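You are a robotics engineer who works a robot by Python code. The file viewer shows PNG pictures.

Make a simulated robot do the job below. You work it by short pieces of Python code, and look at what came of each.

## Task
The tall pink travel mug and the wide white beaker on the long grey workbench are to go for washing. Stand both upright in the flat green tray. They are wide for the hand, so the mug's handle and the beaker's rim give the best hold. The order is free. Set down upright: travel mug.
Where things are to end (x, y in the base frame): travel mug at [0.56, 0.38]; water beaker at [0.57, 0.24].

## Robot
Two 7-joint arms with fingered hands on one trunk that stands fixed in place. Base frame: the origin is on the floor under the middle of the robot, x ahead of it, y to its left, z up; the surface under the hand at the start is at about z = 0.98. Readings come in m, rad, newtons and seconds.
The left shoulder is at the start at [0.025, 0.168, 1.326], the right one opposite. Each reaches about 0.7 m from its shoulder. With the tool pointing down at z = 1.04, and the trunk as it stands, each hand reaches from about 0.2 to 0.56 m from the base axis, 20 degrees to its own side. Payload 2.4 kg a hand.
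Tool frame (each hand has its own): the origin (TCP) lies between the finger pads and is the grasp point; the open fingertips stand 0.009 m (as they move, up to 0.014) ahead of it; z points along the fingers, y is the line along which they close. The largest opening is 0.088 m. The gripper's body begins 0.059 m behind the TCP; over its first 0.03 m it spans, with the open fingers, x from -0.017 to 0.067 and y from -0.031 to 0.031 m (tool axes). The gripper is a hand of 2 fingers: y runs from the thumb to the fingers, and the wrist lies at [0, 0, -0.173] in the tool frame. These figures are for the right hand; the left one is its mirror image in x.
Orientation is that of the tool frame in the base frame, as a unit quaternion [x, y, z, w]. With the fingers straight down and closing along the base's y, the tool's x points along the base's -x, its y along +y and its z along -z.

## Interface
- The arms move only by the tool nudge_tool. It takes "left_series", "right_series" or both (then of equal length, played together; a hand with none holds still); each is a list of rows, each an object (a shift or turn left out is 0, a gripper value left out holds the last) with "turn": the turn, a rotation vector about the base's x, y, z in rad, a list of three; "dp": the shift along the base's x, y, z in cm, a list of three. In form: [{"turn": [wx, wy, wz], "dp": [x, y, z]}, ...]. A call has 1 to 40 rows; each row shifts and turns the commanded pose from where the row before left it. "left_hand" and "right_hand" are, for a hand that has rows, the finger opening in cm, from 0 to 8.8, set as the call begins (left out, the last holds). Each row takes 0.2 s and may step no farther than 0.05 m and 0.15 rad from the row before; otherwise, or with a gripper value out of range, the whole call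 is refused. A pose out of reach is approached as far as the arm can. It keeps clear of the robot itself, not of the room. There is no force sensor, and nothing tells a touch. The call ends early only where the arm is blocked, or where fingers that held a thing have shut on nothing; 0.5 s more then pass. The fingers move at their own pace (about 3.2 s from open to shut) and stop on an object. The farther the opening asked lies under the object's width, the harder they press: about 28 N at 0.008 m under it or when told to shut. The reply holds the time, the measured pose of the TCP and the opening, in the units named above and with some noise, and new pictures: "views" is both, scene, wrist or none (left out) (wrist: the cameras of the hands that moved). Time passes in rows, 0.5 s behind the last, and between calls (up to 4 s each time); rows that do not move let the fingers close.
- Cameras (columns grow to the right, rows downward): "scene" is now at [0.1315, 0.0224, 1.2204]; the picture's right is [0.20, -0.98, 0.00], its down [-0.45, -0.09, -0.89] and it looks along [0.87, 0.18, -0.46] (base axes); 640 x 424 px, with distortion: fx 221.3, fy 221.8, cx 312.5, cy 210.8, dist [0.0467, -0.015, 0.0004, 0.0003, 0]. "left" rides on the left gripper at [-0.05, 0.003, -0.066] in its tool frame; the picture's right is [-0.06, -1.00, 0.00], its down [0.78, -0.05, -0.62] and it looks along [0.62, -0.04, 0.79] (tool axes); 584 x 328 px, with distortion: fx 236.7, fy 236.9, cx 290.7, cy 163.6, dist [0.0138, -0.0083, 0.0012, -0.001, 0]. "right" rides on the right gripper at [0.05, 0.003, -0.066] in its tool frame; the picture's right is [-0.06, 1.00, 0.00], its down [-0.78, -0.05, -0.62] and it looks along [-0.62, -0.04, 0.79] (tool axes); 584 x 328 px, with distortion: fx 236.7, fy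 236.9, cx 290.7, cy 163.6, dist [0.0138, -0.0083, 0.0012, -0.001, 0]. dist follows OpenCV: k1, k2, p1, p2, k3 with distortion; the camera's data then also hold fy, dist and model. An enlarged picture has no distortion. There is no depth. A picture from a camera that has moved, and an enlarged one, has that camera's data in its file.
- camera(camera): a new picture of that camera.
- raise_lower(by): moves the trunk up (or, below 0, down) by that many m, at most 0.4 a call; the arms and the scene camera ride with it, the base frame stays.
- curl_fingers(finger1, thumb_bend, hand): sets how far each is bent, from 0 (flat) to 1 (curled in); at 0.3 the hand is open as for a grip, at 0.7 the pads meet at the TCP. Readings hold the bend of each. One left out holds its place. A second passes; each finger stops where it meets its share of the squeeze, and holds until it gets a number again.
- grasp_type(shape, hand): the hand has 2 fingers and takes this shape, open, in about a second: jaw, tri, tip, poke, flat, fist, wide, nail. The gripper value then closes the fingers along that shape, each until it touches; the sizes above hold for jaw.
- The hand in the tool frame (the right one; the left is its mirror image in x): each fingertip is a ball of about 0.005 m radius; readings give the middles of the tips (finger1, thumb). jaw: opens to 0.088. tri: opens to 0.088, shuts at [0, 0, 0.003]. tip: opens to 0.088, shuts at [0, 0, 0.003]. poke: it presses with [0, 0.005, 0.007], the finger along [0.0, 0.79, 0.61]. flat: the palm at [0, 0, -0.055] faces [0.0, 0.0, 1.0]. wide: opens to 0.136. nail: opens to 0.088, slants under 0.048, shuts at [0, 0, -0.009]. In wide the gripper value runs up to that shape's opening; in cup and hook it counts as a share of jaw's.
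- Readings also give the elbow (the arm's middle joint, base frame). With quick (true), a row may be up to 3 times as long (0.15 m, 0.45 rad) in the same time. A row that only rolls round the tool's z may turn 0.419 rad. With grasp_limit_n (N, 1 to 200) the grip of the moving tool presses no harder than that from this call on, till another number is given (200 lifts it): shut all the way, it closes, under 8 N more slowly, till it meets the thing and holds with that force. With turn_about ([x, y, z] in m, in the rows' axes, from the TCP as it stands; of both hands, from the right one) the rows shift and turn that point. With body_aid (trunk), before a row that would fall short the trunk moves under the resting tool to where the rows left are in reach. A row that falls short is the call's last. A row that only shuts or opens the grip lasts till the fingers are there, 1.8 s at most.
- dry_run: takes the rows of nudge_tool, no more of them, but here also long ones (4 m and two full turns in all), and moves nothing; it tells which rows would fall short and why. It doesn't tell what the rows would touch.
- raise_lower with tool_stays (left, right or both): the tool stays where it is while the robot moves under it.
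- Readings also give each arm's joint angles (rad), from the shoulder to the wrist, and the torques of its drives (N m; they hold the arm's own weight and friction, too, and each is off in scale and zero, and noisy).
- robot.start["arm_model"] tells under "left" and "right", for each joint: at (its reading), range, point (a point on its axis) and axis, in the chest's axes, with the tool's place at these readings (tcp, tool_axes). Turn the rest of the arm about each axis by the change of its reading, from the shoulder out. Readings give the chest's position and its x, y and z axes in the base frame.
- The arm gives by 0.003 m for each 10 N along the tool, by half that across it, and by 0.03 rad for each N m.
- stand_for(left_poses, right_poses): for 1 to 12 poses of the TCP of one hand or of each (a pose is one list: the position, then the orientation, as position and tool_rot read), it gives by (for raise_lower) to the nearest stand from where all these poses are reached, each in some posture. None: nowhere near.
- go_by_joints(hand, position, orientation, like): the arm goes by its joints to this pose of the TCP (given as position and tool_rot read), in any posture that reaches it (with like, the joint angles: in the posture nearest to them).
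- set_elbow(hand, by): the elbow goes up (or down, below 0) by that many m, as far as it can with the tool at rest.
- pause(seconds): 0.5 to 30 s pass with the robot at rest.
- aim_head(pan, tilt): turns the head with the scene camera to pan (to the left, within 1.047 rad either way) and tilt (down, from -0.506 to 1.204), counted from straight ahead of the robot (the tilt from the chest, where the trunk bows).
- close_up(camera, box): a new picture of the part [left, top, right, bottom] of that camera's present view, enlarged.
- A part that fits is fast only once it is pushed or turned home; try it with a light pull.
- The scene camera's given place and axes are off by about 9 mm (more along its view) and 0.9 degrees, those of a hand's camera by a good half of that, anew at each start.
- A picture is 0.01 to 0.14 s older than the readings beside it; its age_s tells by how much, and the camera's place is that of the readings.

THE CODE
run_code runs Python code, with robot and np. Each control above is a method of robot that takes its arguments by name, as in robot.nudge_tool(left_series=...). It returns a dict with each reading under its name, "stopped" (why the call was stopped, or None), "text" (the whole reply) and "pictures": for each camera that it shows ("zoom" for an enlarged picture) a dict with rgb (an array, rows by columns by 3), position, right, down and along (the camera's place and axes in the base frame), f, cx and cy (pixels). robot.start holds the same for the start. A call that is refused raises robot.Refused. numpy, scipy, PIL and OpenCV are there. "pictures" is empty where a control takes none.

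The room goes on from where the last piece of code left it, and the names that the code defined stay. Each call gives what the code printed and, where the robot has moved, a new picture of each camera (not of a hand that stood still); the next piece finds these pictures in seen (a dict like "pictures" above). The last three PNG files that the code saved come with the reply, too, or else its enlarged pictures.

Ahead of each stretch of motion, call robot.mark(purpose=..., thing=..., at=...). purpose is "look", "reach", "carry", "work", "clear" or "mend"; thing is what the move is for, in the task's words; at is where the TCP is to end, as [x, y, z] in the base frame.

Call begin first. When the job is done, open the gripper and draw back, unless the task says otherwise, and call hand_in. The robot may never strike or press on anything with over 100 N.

Request:
begin()

```text
The code runs in /workdir/runs/start0.
time: 0.0
left_position: [0.2997, 0.2949, 1.2858]
left_tool_rot: [0.0, 1.0, -0.001, -0.001]
left_gripper_width: 0.088
left_shape: jaw
left_bend: [0.3, 0.3]
left_fingertips: [[0.0, 0.0486, 0.0031], [-0.0004, -0.0499, 0.0028]]
left_joint angles: [1.672, 1.335, -1.173, 2.019, -1.332, 1.988, -0.833]
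left_joint torques: [4.72, -0.71, 3.28, -0.5, 0.04, 0.01, 0.05]
left_elbow: [0.1107, 0.4266, 1.345]
right_position: [0.3577, 0.0243, 1.2463]
right_tool_rot: [-0.001, 1.0, -0.002, 0.0]
right_gripper_width: 0.0882
right_shape: jaw
right_bend: [0.3, 0.3]
right_fingertips: [[0.0003, 0.0493, 0.0041], [-0.0001, -0.049, 0.0028]]
right_joint angles: [1.482, 0.209, -1.126, 1.679, 1.503, -2.0, -0.143]
right_joint torques: [11.12, -0.52, 2.9, 0.82, -0.07, 0.09, 0.06]
right_elbow: [0.2935, -0.198, 1.3113]
trunk travel left (down, up): [-0.555, 0.295]
chest position: [0.0081, 0.002, 1.3353]
chest axes: [[0.9998, 0.0, -0.021], [0.0, 1.0, -0.0014], [0.021, 0.0014, 0.9998]]
head pan, tilt: [0.202, 0.48]
at 0 s; pictures: scene, right, left
```

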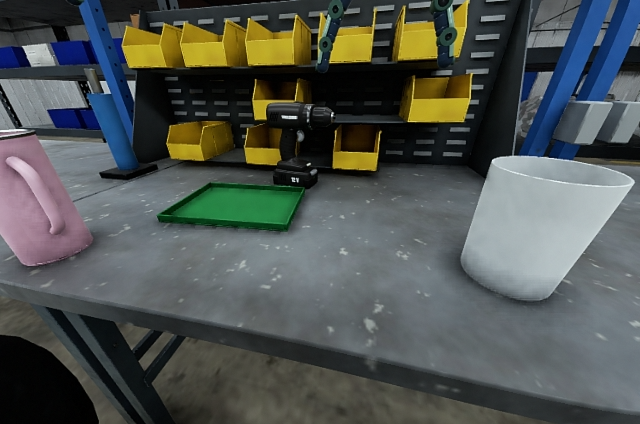

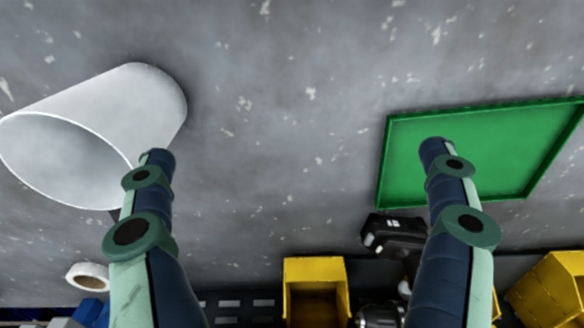

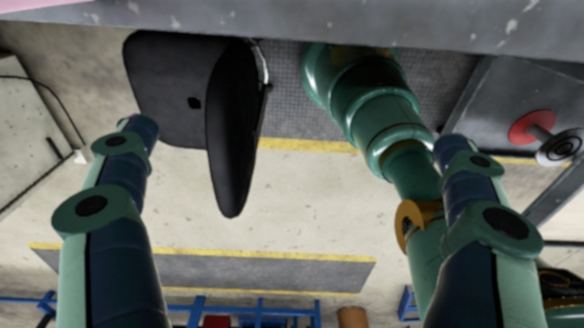

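```python
import json
s=robot.start
print(s.keys())
for k,p in s['pictures'].items():
    print(k,{a:(b if a!='rgb' else b.shape) for a,b in p.items()})
print(s['arm_model'])
from PIL import Image
for k,p in s['pictures'].items():
    im=Image.fromarray(p['rgb']); im.resize((im.width*2,im.height*2),Image.LANCZOS).save(f'start_{k}.png')
```

```text
dict_keys(['stopped', 'text', 'time', 'left_position', 'left_tool_rot', 'left_gripper_width', 'left_shape', 'left_bend', 'left_fingertips', 'left_joint angles', 'left_joint torques', 'left_elbow', 'right_position', 'right_tool_rot', 'right_gripper_width', 'right_shape', 'right_bend', 'right_fingertips', 'right_joint angles', 'right_joint torques', 'right_elbow', 'trunk travel left (down, up)', 'chest position', 'chest axes', 'head pan, tilt', 'pictures', 'arm_model'])
scene {'position': array([0.1315, 0.0224, 1.2204]), 'right': array([ 2.014e-01, -9.795e-01,  8.000e-04]), 'down': array([-0.4544, -0.0941, -0.8858]), 'along': array([ 0.8677,  0.178 , -0.464 ]), 'f': 221.3, 'cx': 312.5, 'cy': 210.8, 'fy': 221.8, 'dist': array([ 0.0467, -0.015 ,  0.0004,  0.0003,  0.    ]), 'model': 'radial', 'age_s': 0.084, 'rgb': (424, 640, 3)}
right {'position': array([0.3069, 0.0256, 1.3113]), 'right': array([ 0.0587,  0.9983, -0.0015]), 'down': array([ 0.7842, -0.0452,  0.6188]), 'along': array([ 0.6177, -0.0375, -0.7855]), 'f': 236.7, 'cx': 290.7, 'cy': 163.6, 'fy': 236.9, 'dist': array([ 0.0138, -0.0083,  0.0012, -0.001 ,  0.    ]), 'model': 'radial', 'age_s': 0.078, 'rgb': (328, 584, 3)}
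left {'position': array([0.3502, 0.2976, 1.3513]), 'right': array([ 0.062 , -0.9981,  0.0028]), 'down': array([-0.783 , -0.0469,  0.6202]), 'along': array([-0.6189, -0.0406, -0.7844]), 'f': 236.7, 'cx': 290.7, 'cy': 163.6, 'fy': 236.9, 'dist': array([ 0.0138, -0.0083,  0.0012, -0.001 ,  0.    ]), 'model': 'radial', 'age_s': 0.073, 'rgb': (328, 584, 3)}
{'left': {'at': [1.6729, 1.33588, -1.17356, 2.01952, -1.33151, 1.98845, -0.83252], 'range': [[-1.15192, 2.96706], [-0.40143, 2.56563], [-2.56563, 2.56563], [0.03491, 2.51327], [-2.86234, 2.86234], [-2.00713, 2.00713], [-3.00197, 3.00197]], 'point': [[0.0161, 0.1018, -0.0085], [0.0161, 0.1659, -0.0084], [0.0349, 0.2448, -0.0063], [0.1021, 0.423, 0.0117], [0.1712, 0.3953, 0.0516], [0.2843, 0.2907, 0.1229], [0.2856, 0.2908, 0.0679]], 'axis': [[0.0, -1.0, -0.0014], [-0.1049, -0.0014, 0.9945], [-0.2315, -0.9725, -0.0258], [0.471, -0.0888, -0.8777], [-0.6665, 0.616, -0.42], [0.6731, 0.7394, 0.0163], [-0.0227, -0.0014, 0.9997]], 'slides': [False, False, False, False, False, False, False], 'tcp': [0.2882, 0.291, -0.0502], 'tool_axes': [[-0.9997, 0.0004, -0.0227], [0.0004, 1.0, 0.0014], [0.0227, 0.0014, -0.9997]]}, 'right': {'at': [1.48109, 0.20996, -1.12539, 1.67918, 1.5022, -2.00032, -0.14242], 'range': [[-1.15192, 2.96706], [-0.40143, 2.56563], [-2.56563, 2.56563], [0.03491, 2.51327], [-2.86234, 2.86234], [-2.00713, 2.00713], [-3.00197, 3.00197]], 'point': [[0.0161, -0.1056, -0.0088], [0.0161, -0.1697, -0.0089], [0.0952, -0.1866, -0.0158], [0.2858, -0.2018, -0.0205], [0.3225, -0.133, 0.012], [0.3425, 0.0196, 0.0835], [0.3437, 0.0197, 0.0285]], 'axis': [[0.0, -1.0, -0.0014], [-0.0866, 0.0014, -0.9962], [0.9744, -0.2083, -0.085], [-0.0113, -0.4227, 0.9062], [0.118, 0.8994, 0.421], [0.9898, -0.1404, 0.0226], [0.0231, 0.0019, -0.9997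]], 'slides': [False, False, False, False, False, False, False], 'tcp': [0.3465, 0.02, -0.0895], 'tool_axes': [[-0.9997, -0.0015, -0.0231], [-0.0015, 1.0, 0.0019], [0.0231, 0.0019, -0.9997]]}}
at 0 s; pictures: start_scene.png, start_right.png, start_left.png
```

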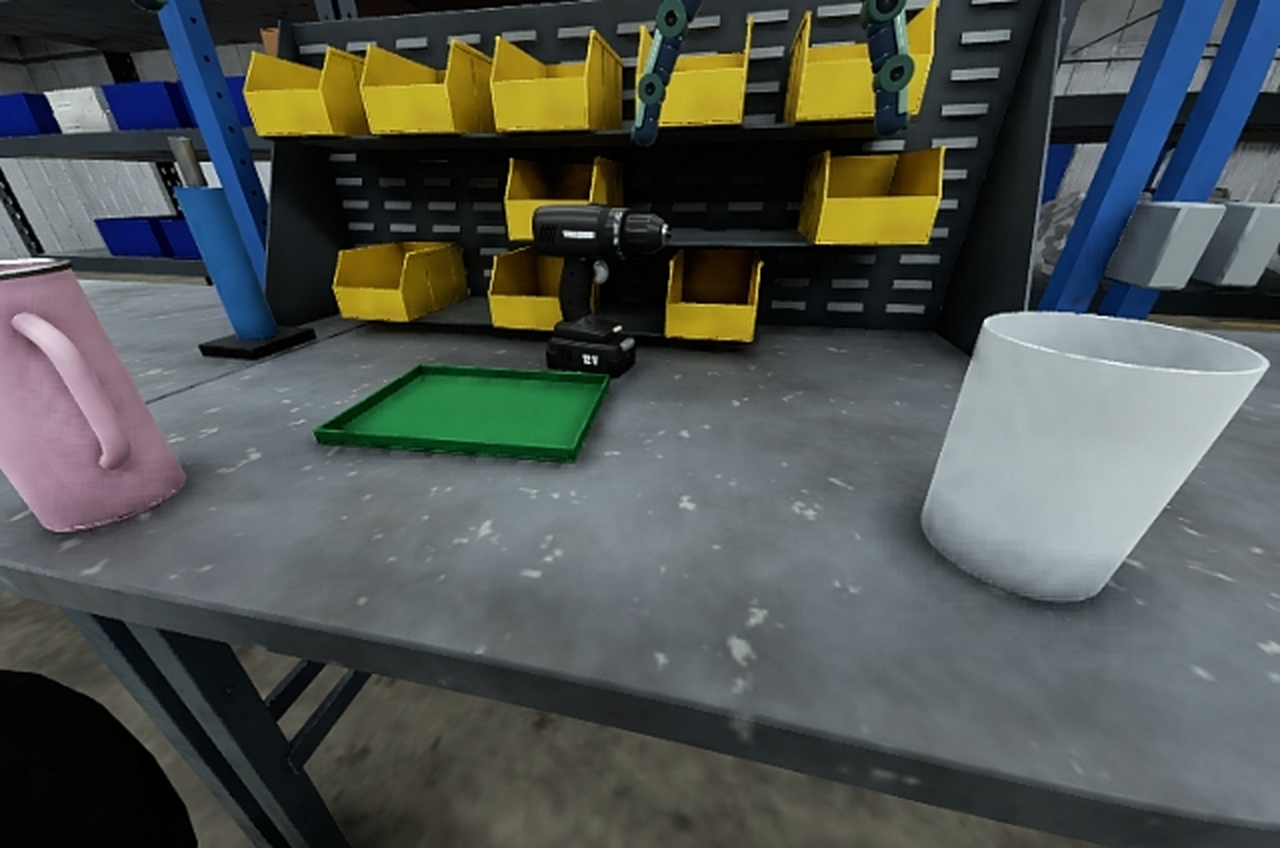

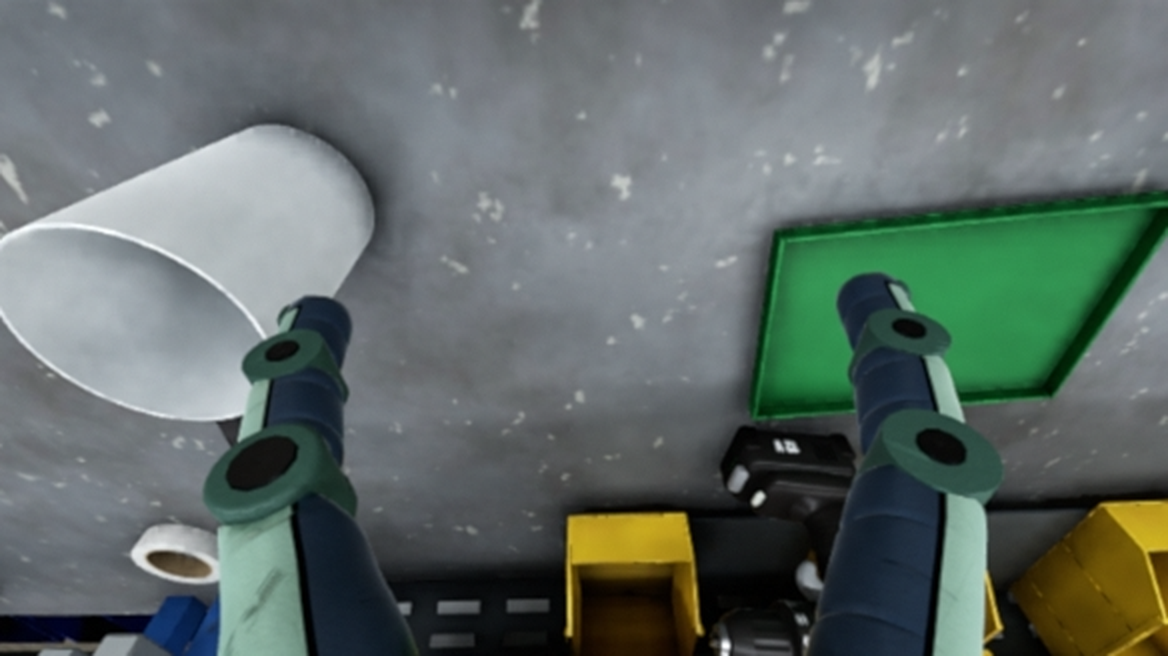

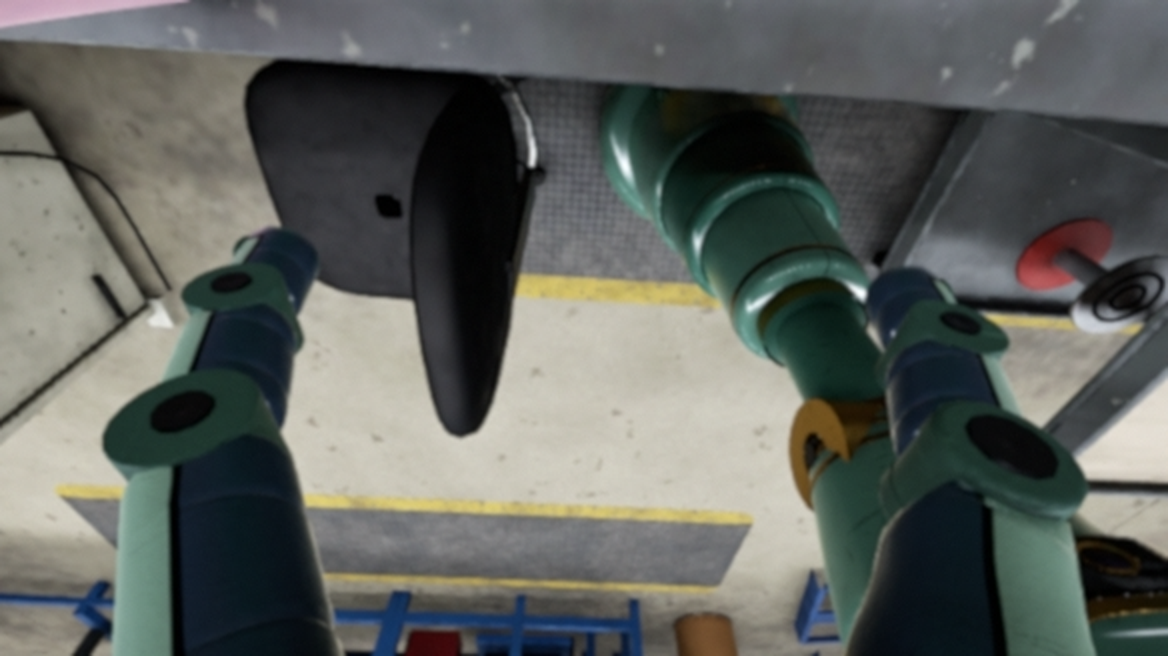

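```python
import cv2
from scipy.spatial.transform import Rotation as Rot
def ray(p,u,v):
    K=np.array([[p['f'],0,p['cx']],[0,p.get('fy',p['f']),p['cy']],[0,0,1.]])
    d=p.get('dist',None)
    if d is None: d=np.zeros(5)
    xy=cv2.undistortPoints(np.array([[[u,v]]],float),K,np.array(d,float))[0,0]
    r=xy[0]*np.array(p['right'])+xy[1]*np.array(p['down'])+np.array(p['along'])
    return r/np.linalg.norm(r)
def onz(p,u,v,z):
    r=ray(p,u,v); o=np.array(p['position']); return o+r*(z-o[2])/r[2]
def proj(p,P):
    P=np.atleast_2d(P)-np.array(p['position'])
    R=np.array([p['right'],p['down'],p['along']])
    c=P@R.T
    K=np.array([[p['f'],0,p['cx']],[0,p.get('fy',p['f']),p['cy']],[0,0,1.]])
    d=p.get('dist',None)
    if d is None: d=np.zeros(5)
    uv,_=cv2.projectPoints(c.reshape(-1,1,3),np.zeros(3),np.zeros(3),K,np.array(d,float))
    return uv.reshape(-1,2)
def tri(obs):
    A=np.zeros((3,3));b=np.zeros(3)
    for p,u,v in obs:
        r=ray(p,u,v);M=np.eye(3)-np.outer(r,r);A+=M;b+=M@np.array(p['position'])
    X=np.linalg.solve(A,b)
    return X,[np.round(proj(p,X)[0]-[u,v],1) for p,u,v in obs]
np.set_printoptions(precision=4,suppress=True)
S0=s['pictures']['scene'];R0=s['pictures']['right'];L0=s['pictures']['left']
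print('tray corners')
for u,v in [(315,432),(420,366),(610,376),(576,451),(317,443),(575,461)]:
    print(onz(S0,u/2,v/2,0.98),onz(S0,u/2,v/2,0.995))
print(tri([(S0,576/2,451/2),(R0,776/2,231/2)]))
print(tri([(S0,610/2,376/2),(R0,752/2,419/2)]))
print(tri([(S0,420/2,366/2),(R0,1055/2,397/2)]))
print('spots')
print(tri([(S0,687/2,502/2),(R0,622/2,185/2)]))
print(tri([(S0,805/2,510/2),(R0,489/2,206/2)]))
print('beaker',onz(S0,1040/2,600/2,.98),onz(S0,922/2,525/2,.98),onz(S0,1100/2,595/2,.98))
print('mug',onz(S0,50/2,530/2,.98),onz(S0,186/2,482/2,.98),onz(S0,130/2,516/2,.98))
print('edge',onz(S0,0,558/2,.98),onz(S0,640/2,690/2,.98),onz(S0,1270/2,820/2,.98))
z1=robot.close_up(camera='scene',box=[440,140,640,320])['pictures']
z2=robot.close_up(camera='right',box=[0,40,220,230])['pictures']
z3=robot.close_up(camera='scene',box=[140,90,350,250])['pictures']
print({a:(b if a!='rgb' else b.shape) for a,b in z1['zoom'].items()})
```

```text
tray corners
[0.4879 0.4437 0.98  ] [0.4657 0.4175 0.995 ]
[0.6959 0.4561 0.98  ] [0.6606 0.4291 0.995 ]
[0.7164 0.1647 0.98  ] [0.6799 0.1559 0.995 ]
[0.5065 0.1512 0.98  ] [0.4831 0.1432 0.995 ]
[0.4679 0.4227 0.98  ] [0.4469 0.3977 0.995 ]
[0.4879 0.1465 0.98  ] [0.4657 0.1388 0.995 ]
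(array([0.4674, 0.145 , 1.007 ]), [array([-3.8, -1.3]), array([-5.7, -0. ])])
(array([0.6732, 0.1624, 1.0003]), [array([-3. , -1.1]), array([-4.6, -0.7])])
(array([0.6496, 0.4289, 1.0049]), [array([-3.2, -2. ]), array([-7. , -1.5])])
spots
(array([0.4354, 0.0388, 0.9881]), [array([-4.3, -0.9]), array([-5.3,  0. ])])
(array([ 0.4463, -0.0571,  0.986 ]), [array([-4.4, -0.4]), array([-4.6, -0.1])])
beaker [ 0.3914 -0.2002  0.98  ] [ 0.4552 -0.1538  0.98  ] [ 0.4044 -0.2407  0.98  ]
mug [0.3129 0.5168 0.98  ] [0.3853 0.4808 0.98  ] [0.3384 0.4753 0.98  ]
edge [0.2826 0.5141 0.98  ] [0.2778 0.0441 0.98  ] [ 0.277  -0.2308  0.98  ]
{'position': array([0.1315, 0.0224, 1.2204]), 'right': array([ 0.2014, -0.9795,  0.0008]), 'down': array([-0.4544, -0.0941, -0.8858]), 'along': array([ 0.8677,  0.178 , -0.464 ]), 'f': 530.9, 'cx': -152.3, 'cy': 166.6, 'age_s': 0.084, 'rgb': (422, 640, 3)}
at 0 s; pictures: 002_zoom.png, 003_zoom.png, 004_zoom.png
```

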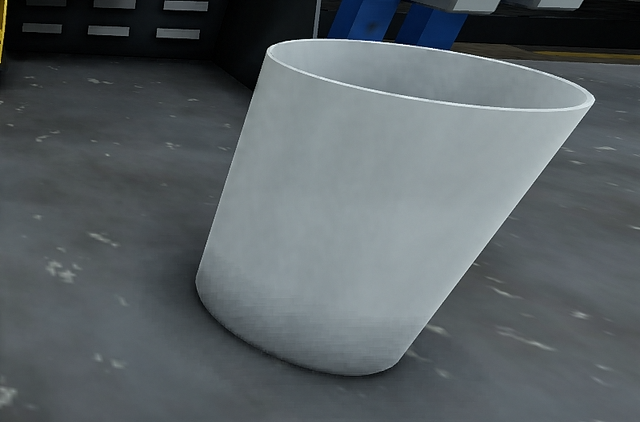

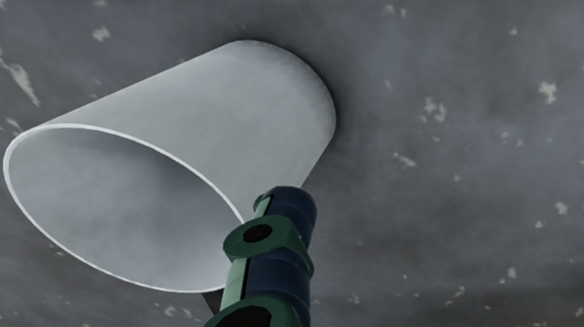

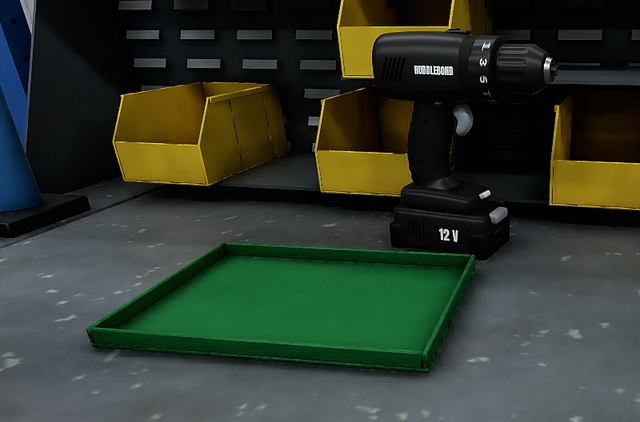

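```python
zf=robot.close_up(camera='scene',box=[295,0,475,110])['pictures']['zoom']
Image.fromarray(zf['rgb']).save('zf.png')
zt=robot.close_up(camera='scene',box=[200,200,460,370])['pictures']['zoom']
zr=robot.close_up(camera='right',box=[350,60,584,240])['pictures']['zoom']
robot.mark(purpose='look',thing='travel mug',at=[0.2997,0.2949,1.2858])
r=robot.aim_head(pan=0.85,tilt=0.3)
S1=r['pictures']['scene']
print(r['text'])
im=Image.fromarray(S1['rgb']); im.resize((1280,848),Image.LANCZOS).save('S1.png')
```

```text
time: 1.4
left_position: [0.2995, 0.2948, 1.2856]
left_tool_rot: [0.0, 1.0, -0.002, -0.002]
left_gripper_width: 0.088
left_shape: jaw
left_bend: [0.3, 0.3]
left_fingertips: [[0.0, 0.0486, 0.0031], [-0.0004, -0.0499, 0.0028]]
left_joint angles: [1.672, 1.337, -1.173, 2.019, -1.33, 1.988, -0.833]
left_joint torques: [4.78, -0.63, 3.28, -0.52, 0.05, 0.03, 0.05]
left_elbow: [0.1107, 0.4266, 1.345]
right_position: [0.3574, 0.0242, 1.2461]
right_tool_rot: [-0.001, 1.0, -0.002, 0.0]
right_gripper_width: 0.0882
right_shape: jaw
right_bend: [0.3, 0.3]
right_fingertips: [[0.0003, 0.0493, 0.0041], [-0.0001, -0.049, 0.0028]]
right_joint angles: [1.48, 0.209, -1.126, 1.679, 1.503, -2.002, -0.141]
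right_joint torques: [11.17, -0.58, 2.86, 0.89, -0.06, 0.1, 0.06]
right_elbow: [0.2935, -0.198, 1.3113]
trunk travel left (down, up): [-0.555, 0.295]
chest position: [0.0081, 0.0021, 1.3353]
chest axes: [[0.9998, 0.0, -0.021], [0.0, 1.0, -0.0015], [0.021, 0.0015, 0.9998]]
head pan, tilt: [0.848, 0.302]
at 1 s; pictures: scene, zf.png, S1.png
```

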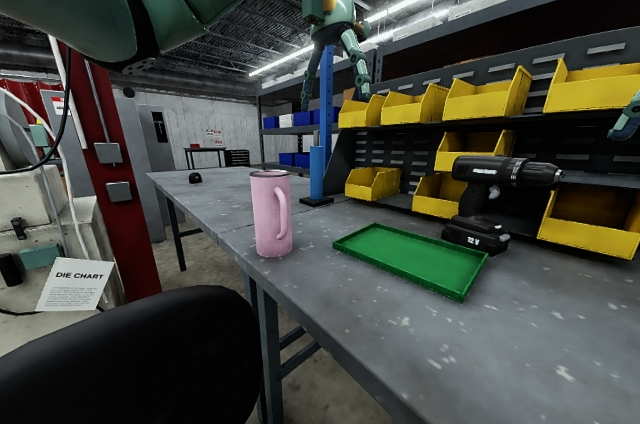

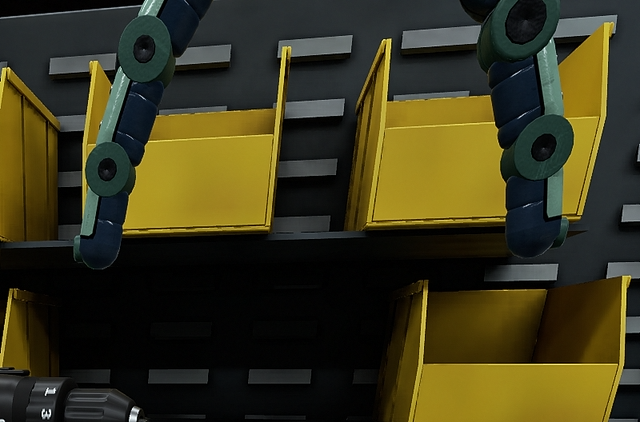

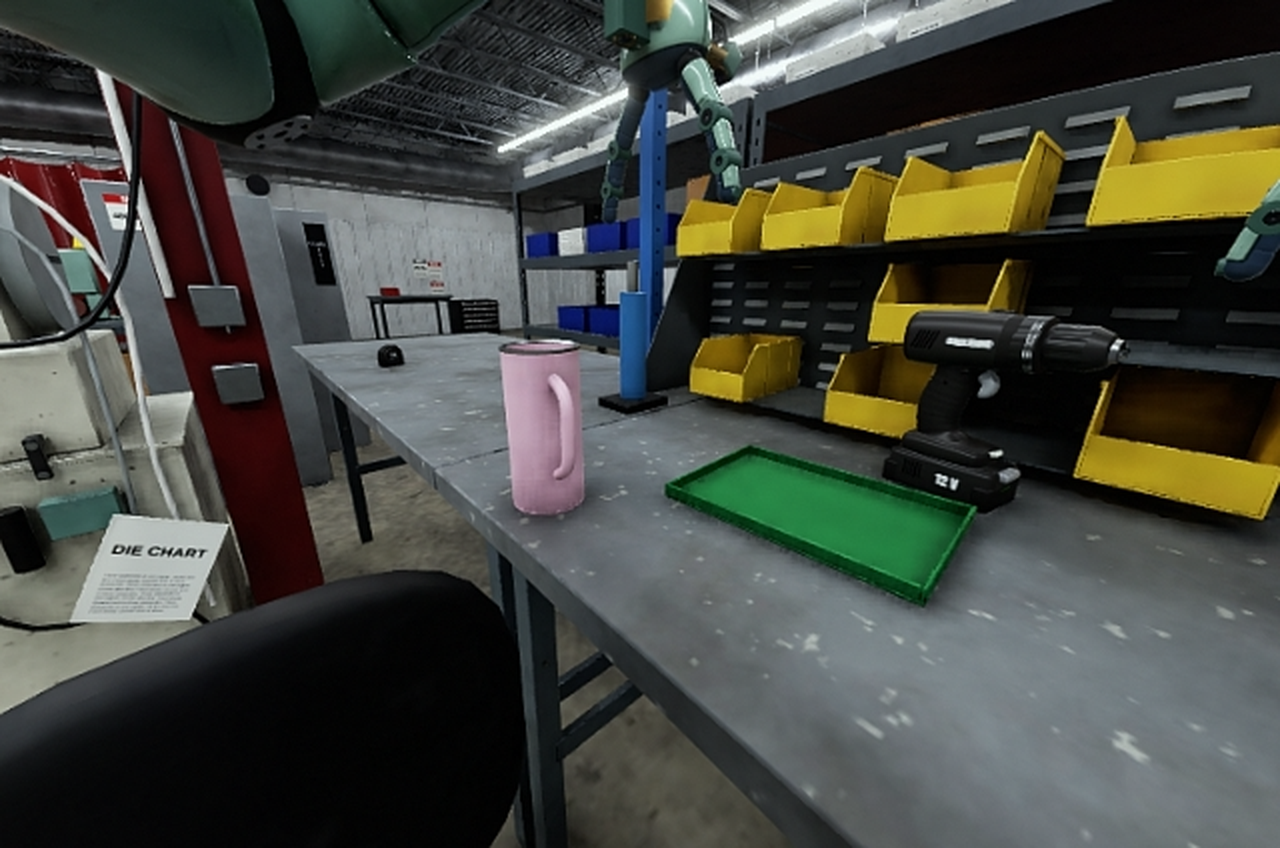

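```python
print({a:(b if a!='rgb' else b.shape) for a,b in S1.items()})
zm=robot.close_up(camera='scene',box=[215,160,335,266])['pictures']['zoom']
zl=robot.close_up(camera='scene',box=[280,35,400,120])['pictures']['zoom']
zt1=robot.close_up(camera='scene',box=[320,200,510,330])['pictures']['zoom']
for z in (zf,zm,zl,zt1): print({a:(b if a!='rgb' else b.shape) for a,b in z.items() if a in('f','cx','cy','rgb')})
```

```text
{'position': array([0.1007, 0.081 , 1.239 ]), 'right': array([ 0.7505, -0.6608, -0.0013]), 'down': array([-0.199 , -0.2242, -0.954 ]), 'along': array([ 0.6302,  0.7163, -0.2998]), 'f': 221.3, 'cx': 312.5, 'cy': 210.8, 'fy': 221.8, 'dist': array([ 0.0467, -0.015 ,  0.0004,  0.0003,  0.    ]), 'model': 'radial', 'age_s': 0.08, 'rgb': (424, 640, 3)}
{'f': 805.9, 'cx': 63.0, 'cy': 762.4, 'rgb': (422, 640, 3)}
{'f': 886.8, 'cx': 468.8, 'cy': 202.3, 'rgb': (422, 640, 3)}
{'f': 1138.1, 'cx': 180.9, 'cy': 882.5, 'rgb': (422, 640, 3)}
{'f': 728.7, 'cx': -8.8, 'cy': 35.5, 'rgb': (422, 640, 3)}
at 1 s; pictures: 010_zoom.png, 011_zoom.png, 012_zoom.png
```

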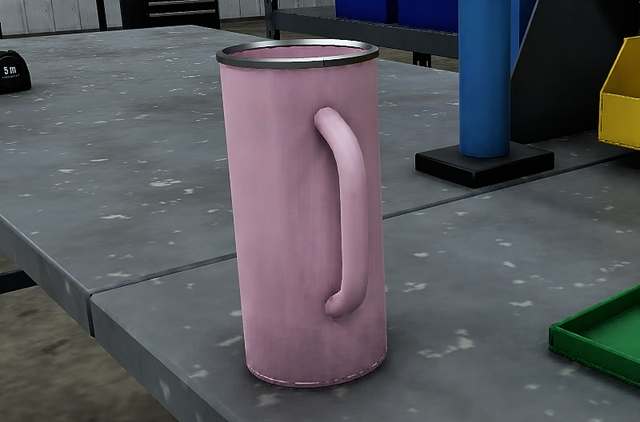

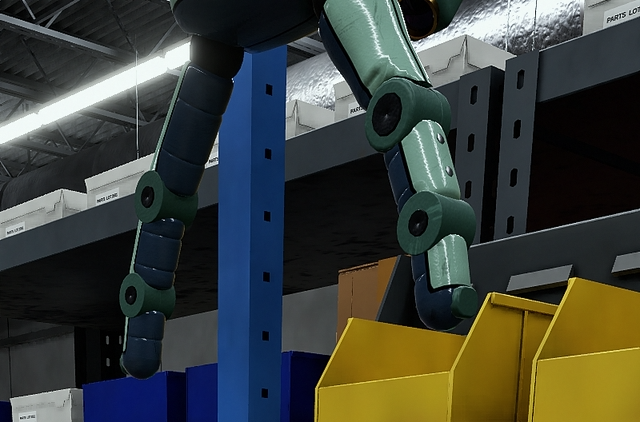

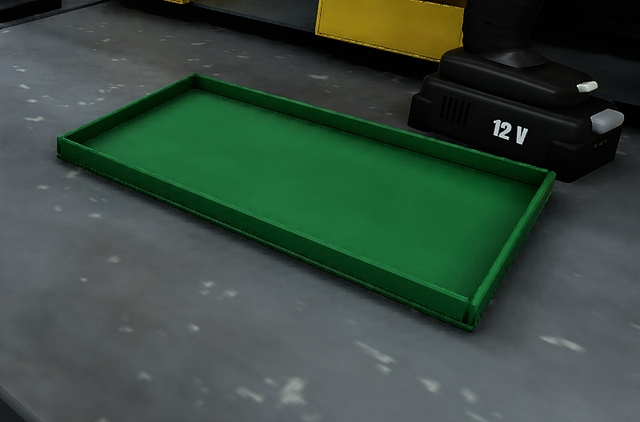

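```python
def ortho(p,z=0.98,x0=0.25,x1=0.80,y0=-0.35,y1=0.65,res=0.001):
    xs=np.arange(x1,x0,-res);ys=np.arange(y1,y0,-res)
    X,Y=np.meshgrid(xs,ys,indexing='ij')
    P=np.stack([X.ravel(),Y.ravel(),np.full(X.size,z)],1)
    c=(P-p['position'])@np.array([p['right'],p['down'],p['along']]).T
    x=c[:,0]/c[:,2];y=c[:,1]/c[:,2]
    d=p.get('dist',np.zeros(5));r2=x*x+y*y
    k=1+d[0]*r2+d[1]*r2*r2
    xd=x*k+2*d[2]*x*y+d[3]*(r2+2*x*x);yd=y*k+d[2]*(r2+2*y*y)+2*d[3]*x*y
    u=p['f']*xd+p['cx'];v=p.get('fy',p['f'])*yd+p['cy']
    bad=(c[:,2]<0.01)|(r2>3.3);u[bad]=-10
    return cv2.remap(p['rgb'],u.reshape(X.shape).astype('f4'),v.reshape(X.shape).astype('f4'),cv2.INTER_CUBIC)
for n,p in (('S0',S0),('S1',S1),('R0',R0)):
    Image.fromarray(ortho(p)).save(f'o_{n}.png')
def tips(rd,h):
    R=Rot.from_quat(rd[h+'_tool_rot']);return np.array(rd[h+'_position'])+R.apply(np.array(rd[h+'_fingertips']))
print(proj(zf,tips(s,'right')),proj(zl,tips(s,'left')),proj(R0,tips(s,'right'))*2,proj(L0,tips(s,'left'))*2,proj(S1,tips(s,'right'))*2)
```

```text
[[ 43.8269 239.4051]
 [480.2023 220.9924]] [[ 89.3249 351.838 ]
 [384.9534 295.8066]] [[869.9958 296.0797]
 [322.1456 329.7532]] [[300.6025 297.6042]
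 [850.7653 324.1029]] [[1207.7866  267.3749]
 [ 680.2714  416.7457]]
at 1 s; pictures: o_S0.png, o_S1.png, o_R0.png
```

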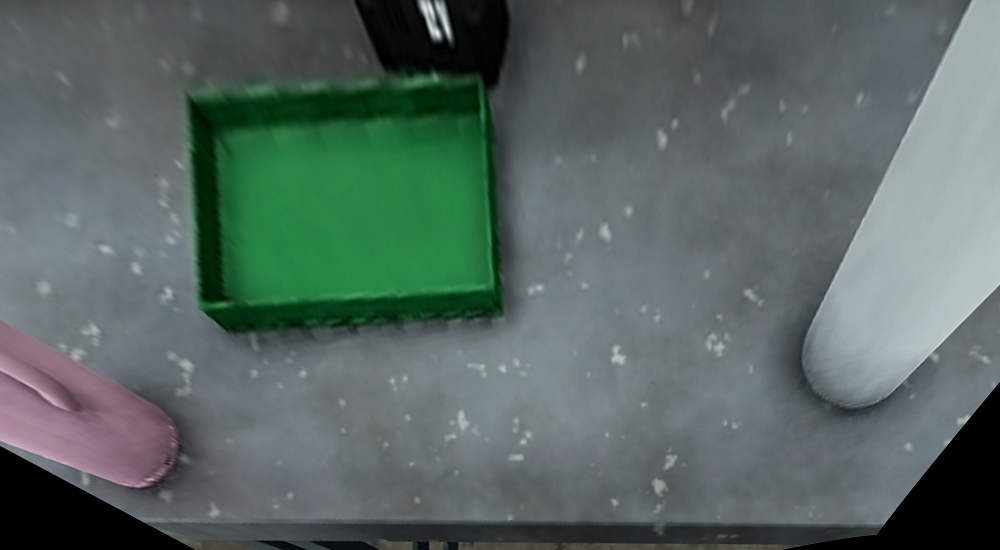

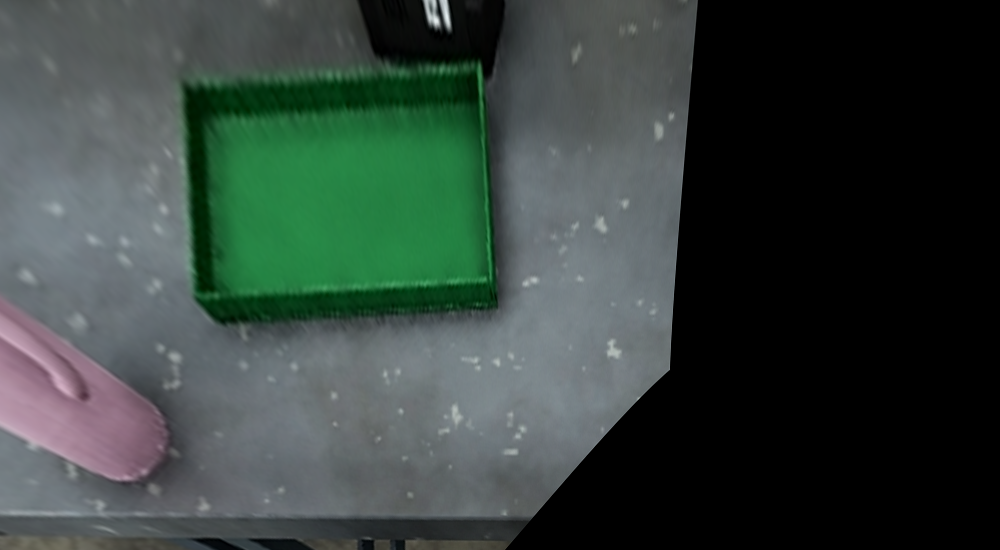

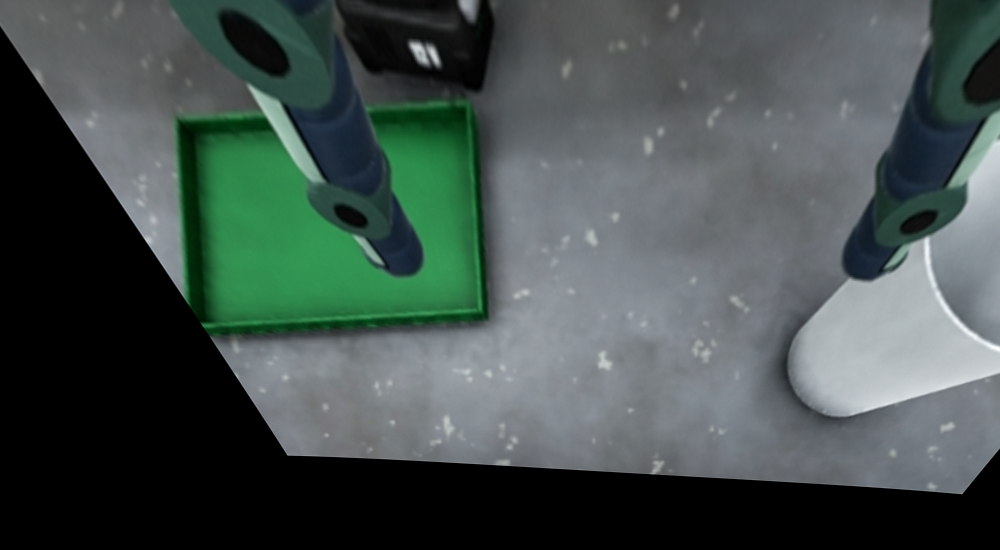

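```python
from scipy.optimize import least_squares
def hp(im):
    g=cv2.cvtColor(im,cv2.COLOR_RGB2GRAY).astype('f4');return cv2.GaussianBlur(g,(0,0),1.5)-cv2.GaussianBlur(g,(0,0),8)
O={n:hp(ortho(p)) for n,p in (('S0',S0),('S1',S1),('R0',R0),('L0',L0))}
PIC={'S0':S0,'S1':S1,'R0':R0,'L0':L0}
def match(a,b,u,v,h=14,sr=24):
    if u-h-sr<0 or v-h-sr<0: return None
    t=a[v-h:v+h+1,u-h:u+h+1];w=b[v-h-sr:v+h+sr+1,u-h-sr:u+h+sr+1]
    m=cv2.matchTemplate(w,t,cv2.TM_CCOEFF_NORMED);_,mx,_,(i,j)=cv2.minMaxLoc(m)
    if not(0<i<m.shape[1]-1 and 0<j<m.shape[0]-1): return None
    di=0.5*(m[j,i-1]-m[j,i+1])/(m[j,i-1]-2*m[j,i]+m[j,i+1]);dj=0.5*(m[j-1,i]-m[j+1,i])/(m[j-1,i]-2*m[j,i]+m[j+1,i])
    return u-sr+i+di,v-sr+j+dj,mx
def o2w(u,v): return np.array([0.8-v*.001,0.65-u*.001,0.98])
seeds=[(618,354),(715,344),(752,296),(604,232),(628,211),(535,289),(662,137),(580,62),(461,421),(398,382),(477,369),(520,432),(670,461),(731,425),(343,403),(185,372),(168,294),(90,331),(213,511),(290,496),(659,486),(729,106),(860,99),(516,457),(303,373),(908,446),(44,288),(414,501),(166,496)]
tracks=[]
for u,v in seeds:
    t={'S0':proj(S0,o2w(u,v))[0]}
    o=[]
    for n in ('S1','R0','L0'):
        m=match(O['S0'],O[n],u,v)
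        if m and m[2]>0.78: t[n]=proj(PIC[n],o2w(m[0],m[1]))[0];o.append((n,round(m[0]-u,1),round(m[1]-v,1),round(m[2],2)))
    print(u,v,o)
    if len(t)>1: tracks.append(t)
Image.fromarray(ortho(L0)).save('o_L0.png')
```

```text
618 354 [('S1', np.float32(-4.5), np.float32(-6.1), 0.99), ('R0', np.float32(-13.5), np.float32(5.7), 0.98)]
715 344 [('S1', np.float32(4.0), np.float32(-2.6), 1.0), ('R0', np.float32(-13.6), np.float32(6.4), 0.98)]
752 296 [('R0', np.float32(-14.1), np.float32(6.5), 0.98)]
604 232 [('S1', np.float32(-4.1), np.float32(-7.4), 0.99), ('R0', np.float32(-14.0), np.float32(5.3), 0.99)]
628 211 [('S1', np.float32(-3.8), np.float32(-7.3), 0.96), ('R0', np.float32(-13.4), np.float32(6.0), 0.97)]
535 289 [('S1', np.float32(-5.0), np.float32(-7.5), 0.98), ('R0', np.float32(-14.2), np.float32(4.7), 0.95)]
662 137 [('S1', np.float32(-3.3), np.float32(-8.3), 0.97), ('R0', np.float32(-13.9), np.float32(6.7), 0.98)]
580 62 [('S1', np.float32(-4.0), np.float32(-10.3), 0.95), ('R0', np.float32(-14.0), np.float32(5.6), 0.98)]
461 421 [('S1', np.float32(-6.3), np.float32(-6.0), 0.99), ('R0', np.float32(-14.5), np.float32(5.2), 0.98), ('L0', np.float32(18.3), np.float32(-4.0), 1.0)]
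398 382 [('S1', np.float32(-7.2), np.float32(-6.7), 0.97), ('R0', np.float32(-15.5), np.float32(4.6), 0.95)]
477 369 [('S1', np.float32(-6.2), np.float32(-6.6), 0.96), ('R0', np.float32(-14.2), np.float32(5.0), 0.95)]
520 432 [('S1', np.float32(-5.4), np.float32(-5.7), 0.98), ('R0', np.float32(-13.8), np.float32(5.4), 0.98)]
670 461 [('S1', np.float32(20.0), np.float32(-19.0), 0.84), ('L0', np.float32(-12.3), np.float32(22.9), 0.83)]
731 425 [('R0', np.float32(-13.4), np.float32(6.1), 0.96)]
343 403 [('S1', np.float32(-8.2), np.float32(-6.9), 0.98), ('R0', np.float32(-16.8), np.float32(4.4), 0.97)]
185 372 [('S1', np.float32(-11.4), np.float32(-7.7), 0.96), ('R0', np.float32(-13.9), np.float32(15.7), 1.0)]
168 294 [('S1', np.float32(-11.9), np.float32(-8.7), 0.92)]
90 331 [('S1', np.float32(-13.9), np.float32(-9.1), 0.9)]
213 511 [('S1', np.float32(-10.5), np.float32(-5.5), 0.97), ('L0', np.float32(-13.6), np.float32(-1.6), 0.78)]
290 496 [('S1', np.float32(-8.9), np.float32(-5.6), 0.97)]
659 486 [('L0', np.float32(-0.7), np.float32(-2.5), 0.98)]
729 106 [('R0', np.float32(-14.1), np.float32(7.3), 0.96)]
860 99 [('R0', np.float32(-15.3), np.float32(8.6), 0.93)]
516 457 [('S1', np.float32(-5.6), np.float32(-5.5), 0.98)]
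303 373 [('S1', np.float32(-8.8), np.float32(-7.0), 0.97), ('R0', np.float32(-17.5), np.float32(3.8), 0.89)]
908 446 [('R0', np.float32(-15.6), np.float32(6.3), 0.92)]
44 288 [('S1', np.float32(-17.1), np.float32(-12.1), 0.89)]
414 501 [('S1', np.float32(-7.0), np.float32(-5.1), 0.98), ('L0', np.float32(-7.7), np.float32(-1.7), 0.91)]
166 496 [('S1', np.float32(-11.7), np.float32(-5.7), 0.94)]
at 1 s; pictures: o_L0.png
```

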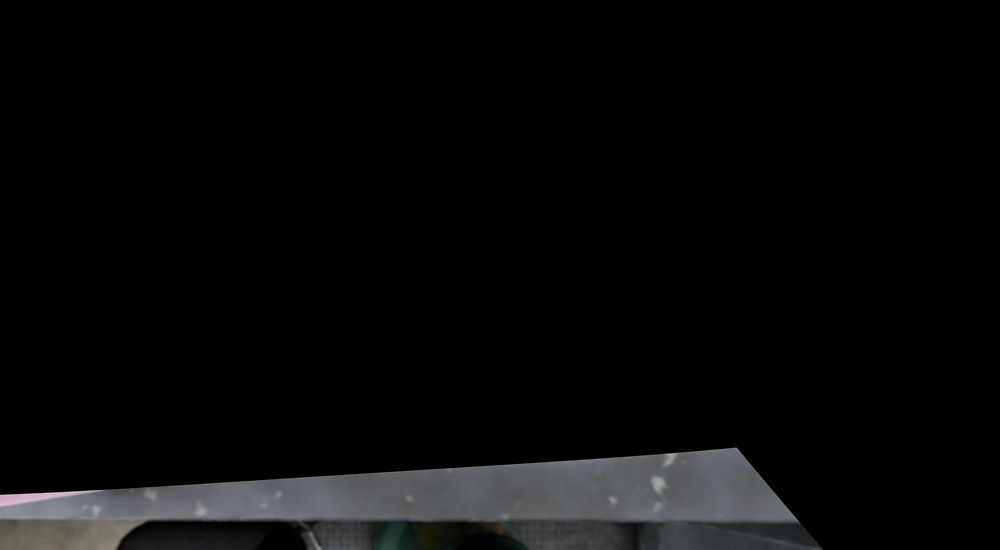

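```python
bad={(715,344):['S1'],(461,421):['L0'],(670,461):['S1','L0'],(185,372):['R0']}
tracks=[]
for u,v in seeds:
    t={'S0':proj(S0,o2w(u,v))[0]}
    for n in ('S1','R0','L0'):
        if n in bad.get((u,v),[]): continue
        m=match(O['S0'],O[n],u,v)
        if m and m[2]>0.77: t[n]=proj(PIC[n],o2w(m[0],m[1]))[0]
    if len(t)>1: tracks.append(t)
def corr(p,e):
    R=np.array([p['right'],p['down'],p['along']]).T
    R2=R@Rot.from_rotvec(e[3:6]).as_matrix()
    q=dict(p);q['position']=np.array(p['position'])+R@e[:3];q['right'],q['down'],q['along']=R2.T
    return q
cam={'S':0,'R':1,'L':2}
tipobs=[(zf,0,tips(s,'right'),[(99,250),(530,234)],3),(zl,0,tips(s,'left'),[(141,360),(439,307)],3),
        (R0,1,tips(s,'right'),[(866/2,300/2),(322/2,323/2)],2.5),(L0,2,tips(s,'left'),[(286/2,257/2),(897/2,296/2)],2.5)]
def res(x):
    E=x[:18].reshape(3,6);z=x[18];out=[]
    C={n:corr(p,E[cam[n[0]]]) for n,p in PIC.items()}
    for t in tracks:
        P={n:onz(C[n],*uv,z) for n,uv in t.items()}
        m=np.mean(list(P.values()),0)
        for n in P: out+=list((P[n]-m)[:2]/0.0007)
    for p,c,P,uv,sg in tipobs: out+=list((proj(corr(p,E[c]),P)-np.array(uv)).ravel()/sg)
    out+=list(E[0]/[.007,.007,.01,.012,.012,.012])
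    for c in (1,2): out+=list(E[c]/[.004,.004,.005,.008,.008,.008])
    out.append((z-.98)/.006)
    return np.array(out)
sol=least_squares(res,np.r_[np.zeros(18),.98],x_scale=0.005,loss='soft_l1')
E=sol.x[:18].reshape(3,6);ZT=sol.x[18]
print(E,ZT,np.std(sol.fun));print(sol.fun[-35:])
print(np.sqrt(np.diag(np.linalg.inv(sol.jac.T@sol.jac))))
for n,p in PIC.items():
    if n!='L0': Image.fromarray(ortho(corr(p,E[cam[n[0]]]),z=ZT)).save(f'o_{n}.png')
```

```text
[[-0.0084 -0.0001 -0.0044  0.0007 -0.0173 -0.0001]
 [-0.0006  0.0004 -0.0008 -0.0004  0.007  -0.0093]
 [-0.0024  0.0049  0.0083 -0.0055 -0.0022 -0.0117]] 0.9823913223259143 0.45856654417884185
[-2.2461  0.5325 -1.4314 -1.365   0.2894  0.3157  1.2161 -0.405   0.0414
 -0.6333  0.2894  0.4129  0.1556  0.0666 -0.1462 -0.1421 -1.2025 -0.0074
 -0.438   0.0544 -1.4423 -0.0071 -0.1432  0.0953 -0.1632 -0.0541  0.8695
 -1.161  -0.6073  1.217   1.6648 -0.6899 -0.2772 -1.4666  0.3986]
[0.0005 0.0005 0.0004 0.001  0.0018 0.0006 0.0007 0.0007 0.0006 0.0023
 0.0025 0.0014 0.0007 0.0007 0.0008 0.004  0.003  0.0029 0.0009]
at 1 s; pictures: o_S0.png, o_S1.png, o_R0.png
```

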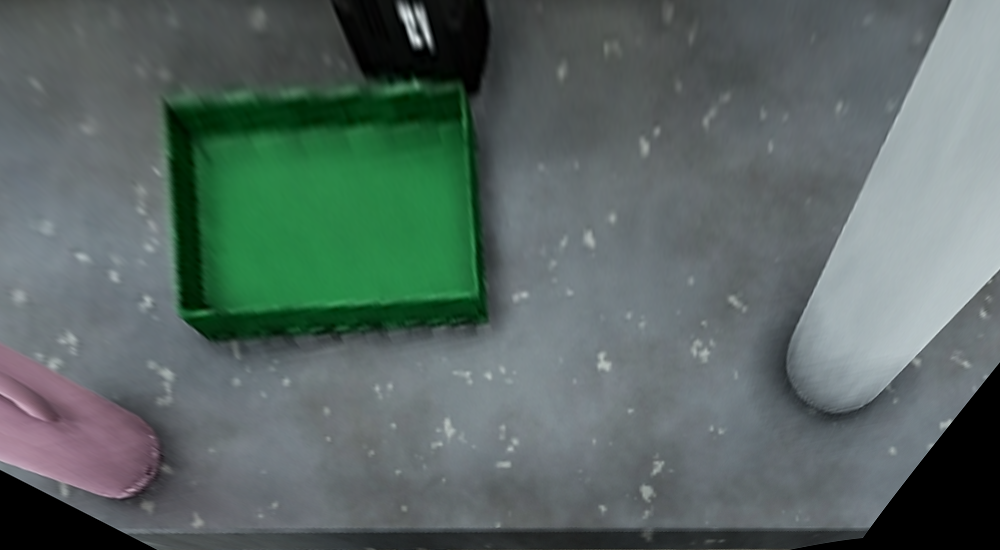

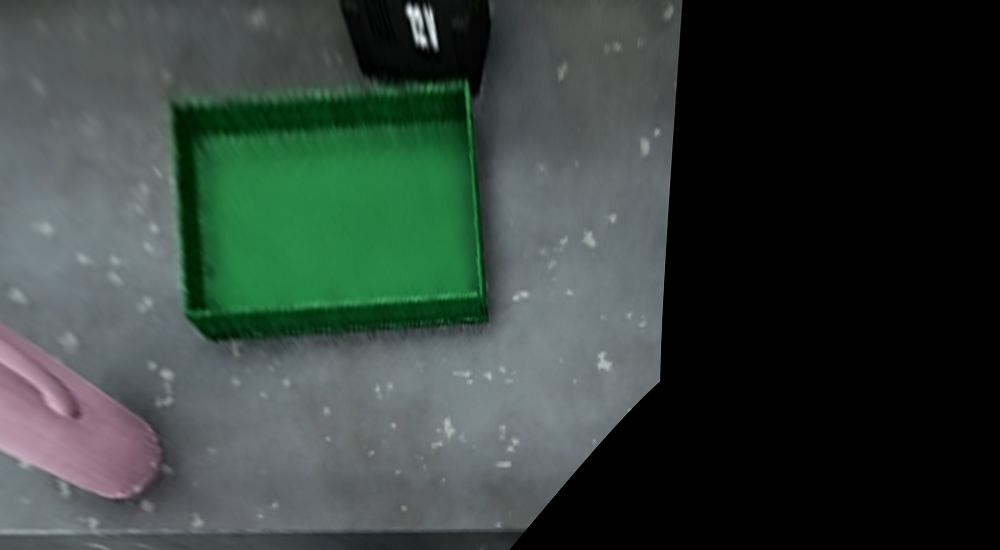

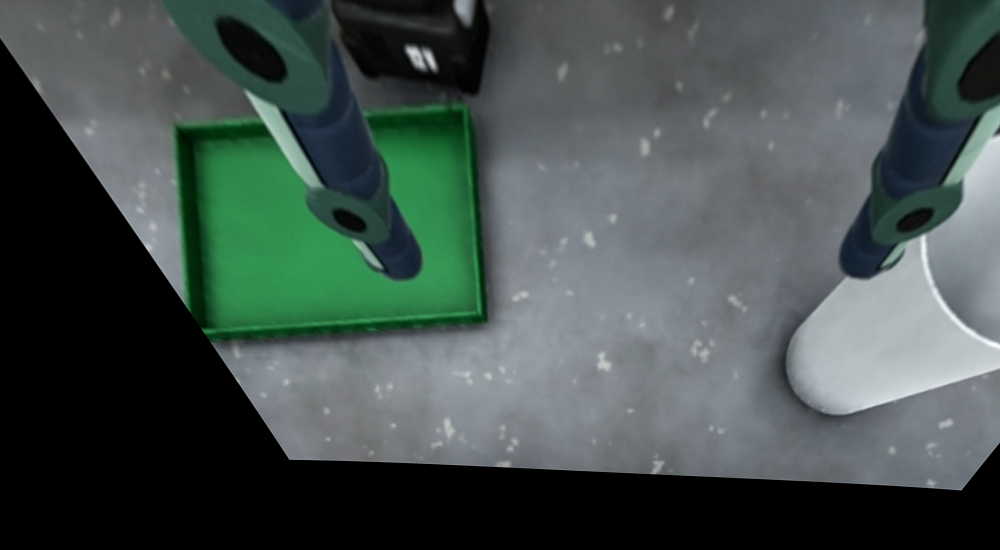

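```python
CS=lambda p:corr(p,E[0]);CR=lambda p:corr(p,E[1]);CL=lambda p:corr(p,E[2])
Z1=CS(z1['zoom']);Z2=CR(z2['zoom']);ZM=CS(zm);Z3=CS(z3['zoom']);ZT1=CS(zt1)
def circ(c,r,n=360):
    a=np.linspace(0,2*np.pi,n);return np.array(c)+r*np.stack([np.cos(a),np.sin(a),0*a],1)
def fitc(obs,x0,zfix=None):
    def f(x):
        z=zfix if zfix is not None else x[3];out=[]
        for p,uv in obs:
            q=proj(p,circ([x[0],x[1],z],x[2],721))
            for w in uv:
                d=np.linalg.norm(q[:-1]-w,axis=1);i=d.argmin();t=q[(i+1)%720]-q[i-1 if i else 719];t/=np.linalg.norm(t)
                e=np.array(w)-q[i];out.append(t[0]*e[1]-t[1]*e[0])
        return out
    r=least_squares(f,x0,diff_step=1e-4);return r.x,np.round(r.fun,1)
print('beaker rim',br:=fitc([(Z1,[(266,52),(595,99),(300,73),(400,100),(500,111),(550,112),(300,39),(400,43),(500,59),(550,74)]),
   (Z2,[(3,165),(62,123),(130,139),(200,177),(240,215),(190,292),(100,271),(30,220)])],[.43,-.19,.06,1.14]))
print('beaker base',bb:=fitc([(Z1,[(197,295),(225,331),(280,360),(350,376),(390,369)]),(Z2,[(250,40),(300,60),(330,95),(336,120)])],[.43,-.19,.05],ZT+.001))
print('mug base',mb:=fitc([(ZM,[(248,368),(270,383),(310,388),(350,382),(380,367),(387,355)])],[.34,.53,.043],ZT+.001))
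def mug_top(x):
    q=proj(ZM,circ([mb[0][0],mb[0][1],x[0]],x[1]));return [q[:,0].min()-216,q[:,0].max()-380,q[:,1].min()-39,q[:,1].max()-61]
mt=least_squares(mug_top,[1.18,.045]);print(mt.x,mt.fun)
def overlay(p,curves,name,sc=2):
    im=cv2.resize(p['rgb'],None,fx=sc,fy=sc,interpolation=cv2.INTER_CUBIC)
    for c in curves:
        for u,v in proj(p,c):
            if abs(u)<3000 and abs(v)<3000: cv2.circle(im,(int(round((u+.5)*sc-.5)),int(round((v+.5)*sc-.5))),1,(255,0,0),-1)
    Image.fromarray(im).save(name)
b=br[0];cb=[circ([b[0],b[1],b[3]],b[2],80),circ([*bb[0][:2],ZT],bb[0][2],80)]
overlay(Z1,cb,'a.png');overlay(Z2,cb,'b.png')
m=mb[0];overlay(ZM,[circ([m[0],m[1],ZT],m[2],60),circ([m[0],m[1],mt.x[0]],mt.x[1],60)],'c.png')
print('tray')
print(tri([(Z3,87,328),(ZT1,57,138)]),tri([(Z3,225,243),(ZT1,195,73),(CR(R0),1055/2,397/2)]),tri([(Z3,475,255),(ZT1,555,172),(CR(R0),752/2,419/2)]),tri([(Z3,428,355),(ZT1,473,303),(CR(R0),776/2,231/2)]),sep='\n')
```

```text
beaker rim (array([ 0.4384, -0.1873,  0.0582,  1.1409]), array([ 0.1,  0.5,  0.4,  2.5,  0.8,  0.3,  0.9,  1.7,  2.5,  0.9, -1.1,
        1.3, -1.9, -1.8,  1. , -1.3,  0. , -1.4]))
beaker base (array([ 0.4373, -0.1864,  0.052 ]), array([-0.5,  2.7,  1.2,  0.1,  0.2, -1.2, -1.8, -0.6,  0.2]))
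mug base (array([0.3449, 0.5293, 0.0438]), array([ 0.2, -0.4, -0.3,  0.2,  0.7, -0.5]))
[1.1738 0.0454] [-0.2104 -0.1927  0.1391 -0.0935]
tray
(array([0.4617, 0.4417, 0.9972]), [array([-0.1,  0.8]), array([ 0.3, -0.8])])
(array([0.6539, 0.4506, 1.0006]), [array([-1.8, -1.1]), array([-0.3, -0.4]), array([-1.8, -0.4])])
(array([0.6769, 0.1758, 0.9985]), [array([-0.6, -0.4]), array([-0.3,  0.2]), array([-0.4, -0.1])])
(array([0.47  , 0.1586, 1.003 ]), [array([-1.9, -0.2]), array([6.7, 5.5]), array([1.5, 0.6])])
at 1 s; pictures: a.png, b.png, c.png
```

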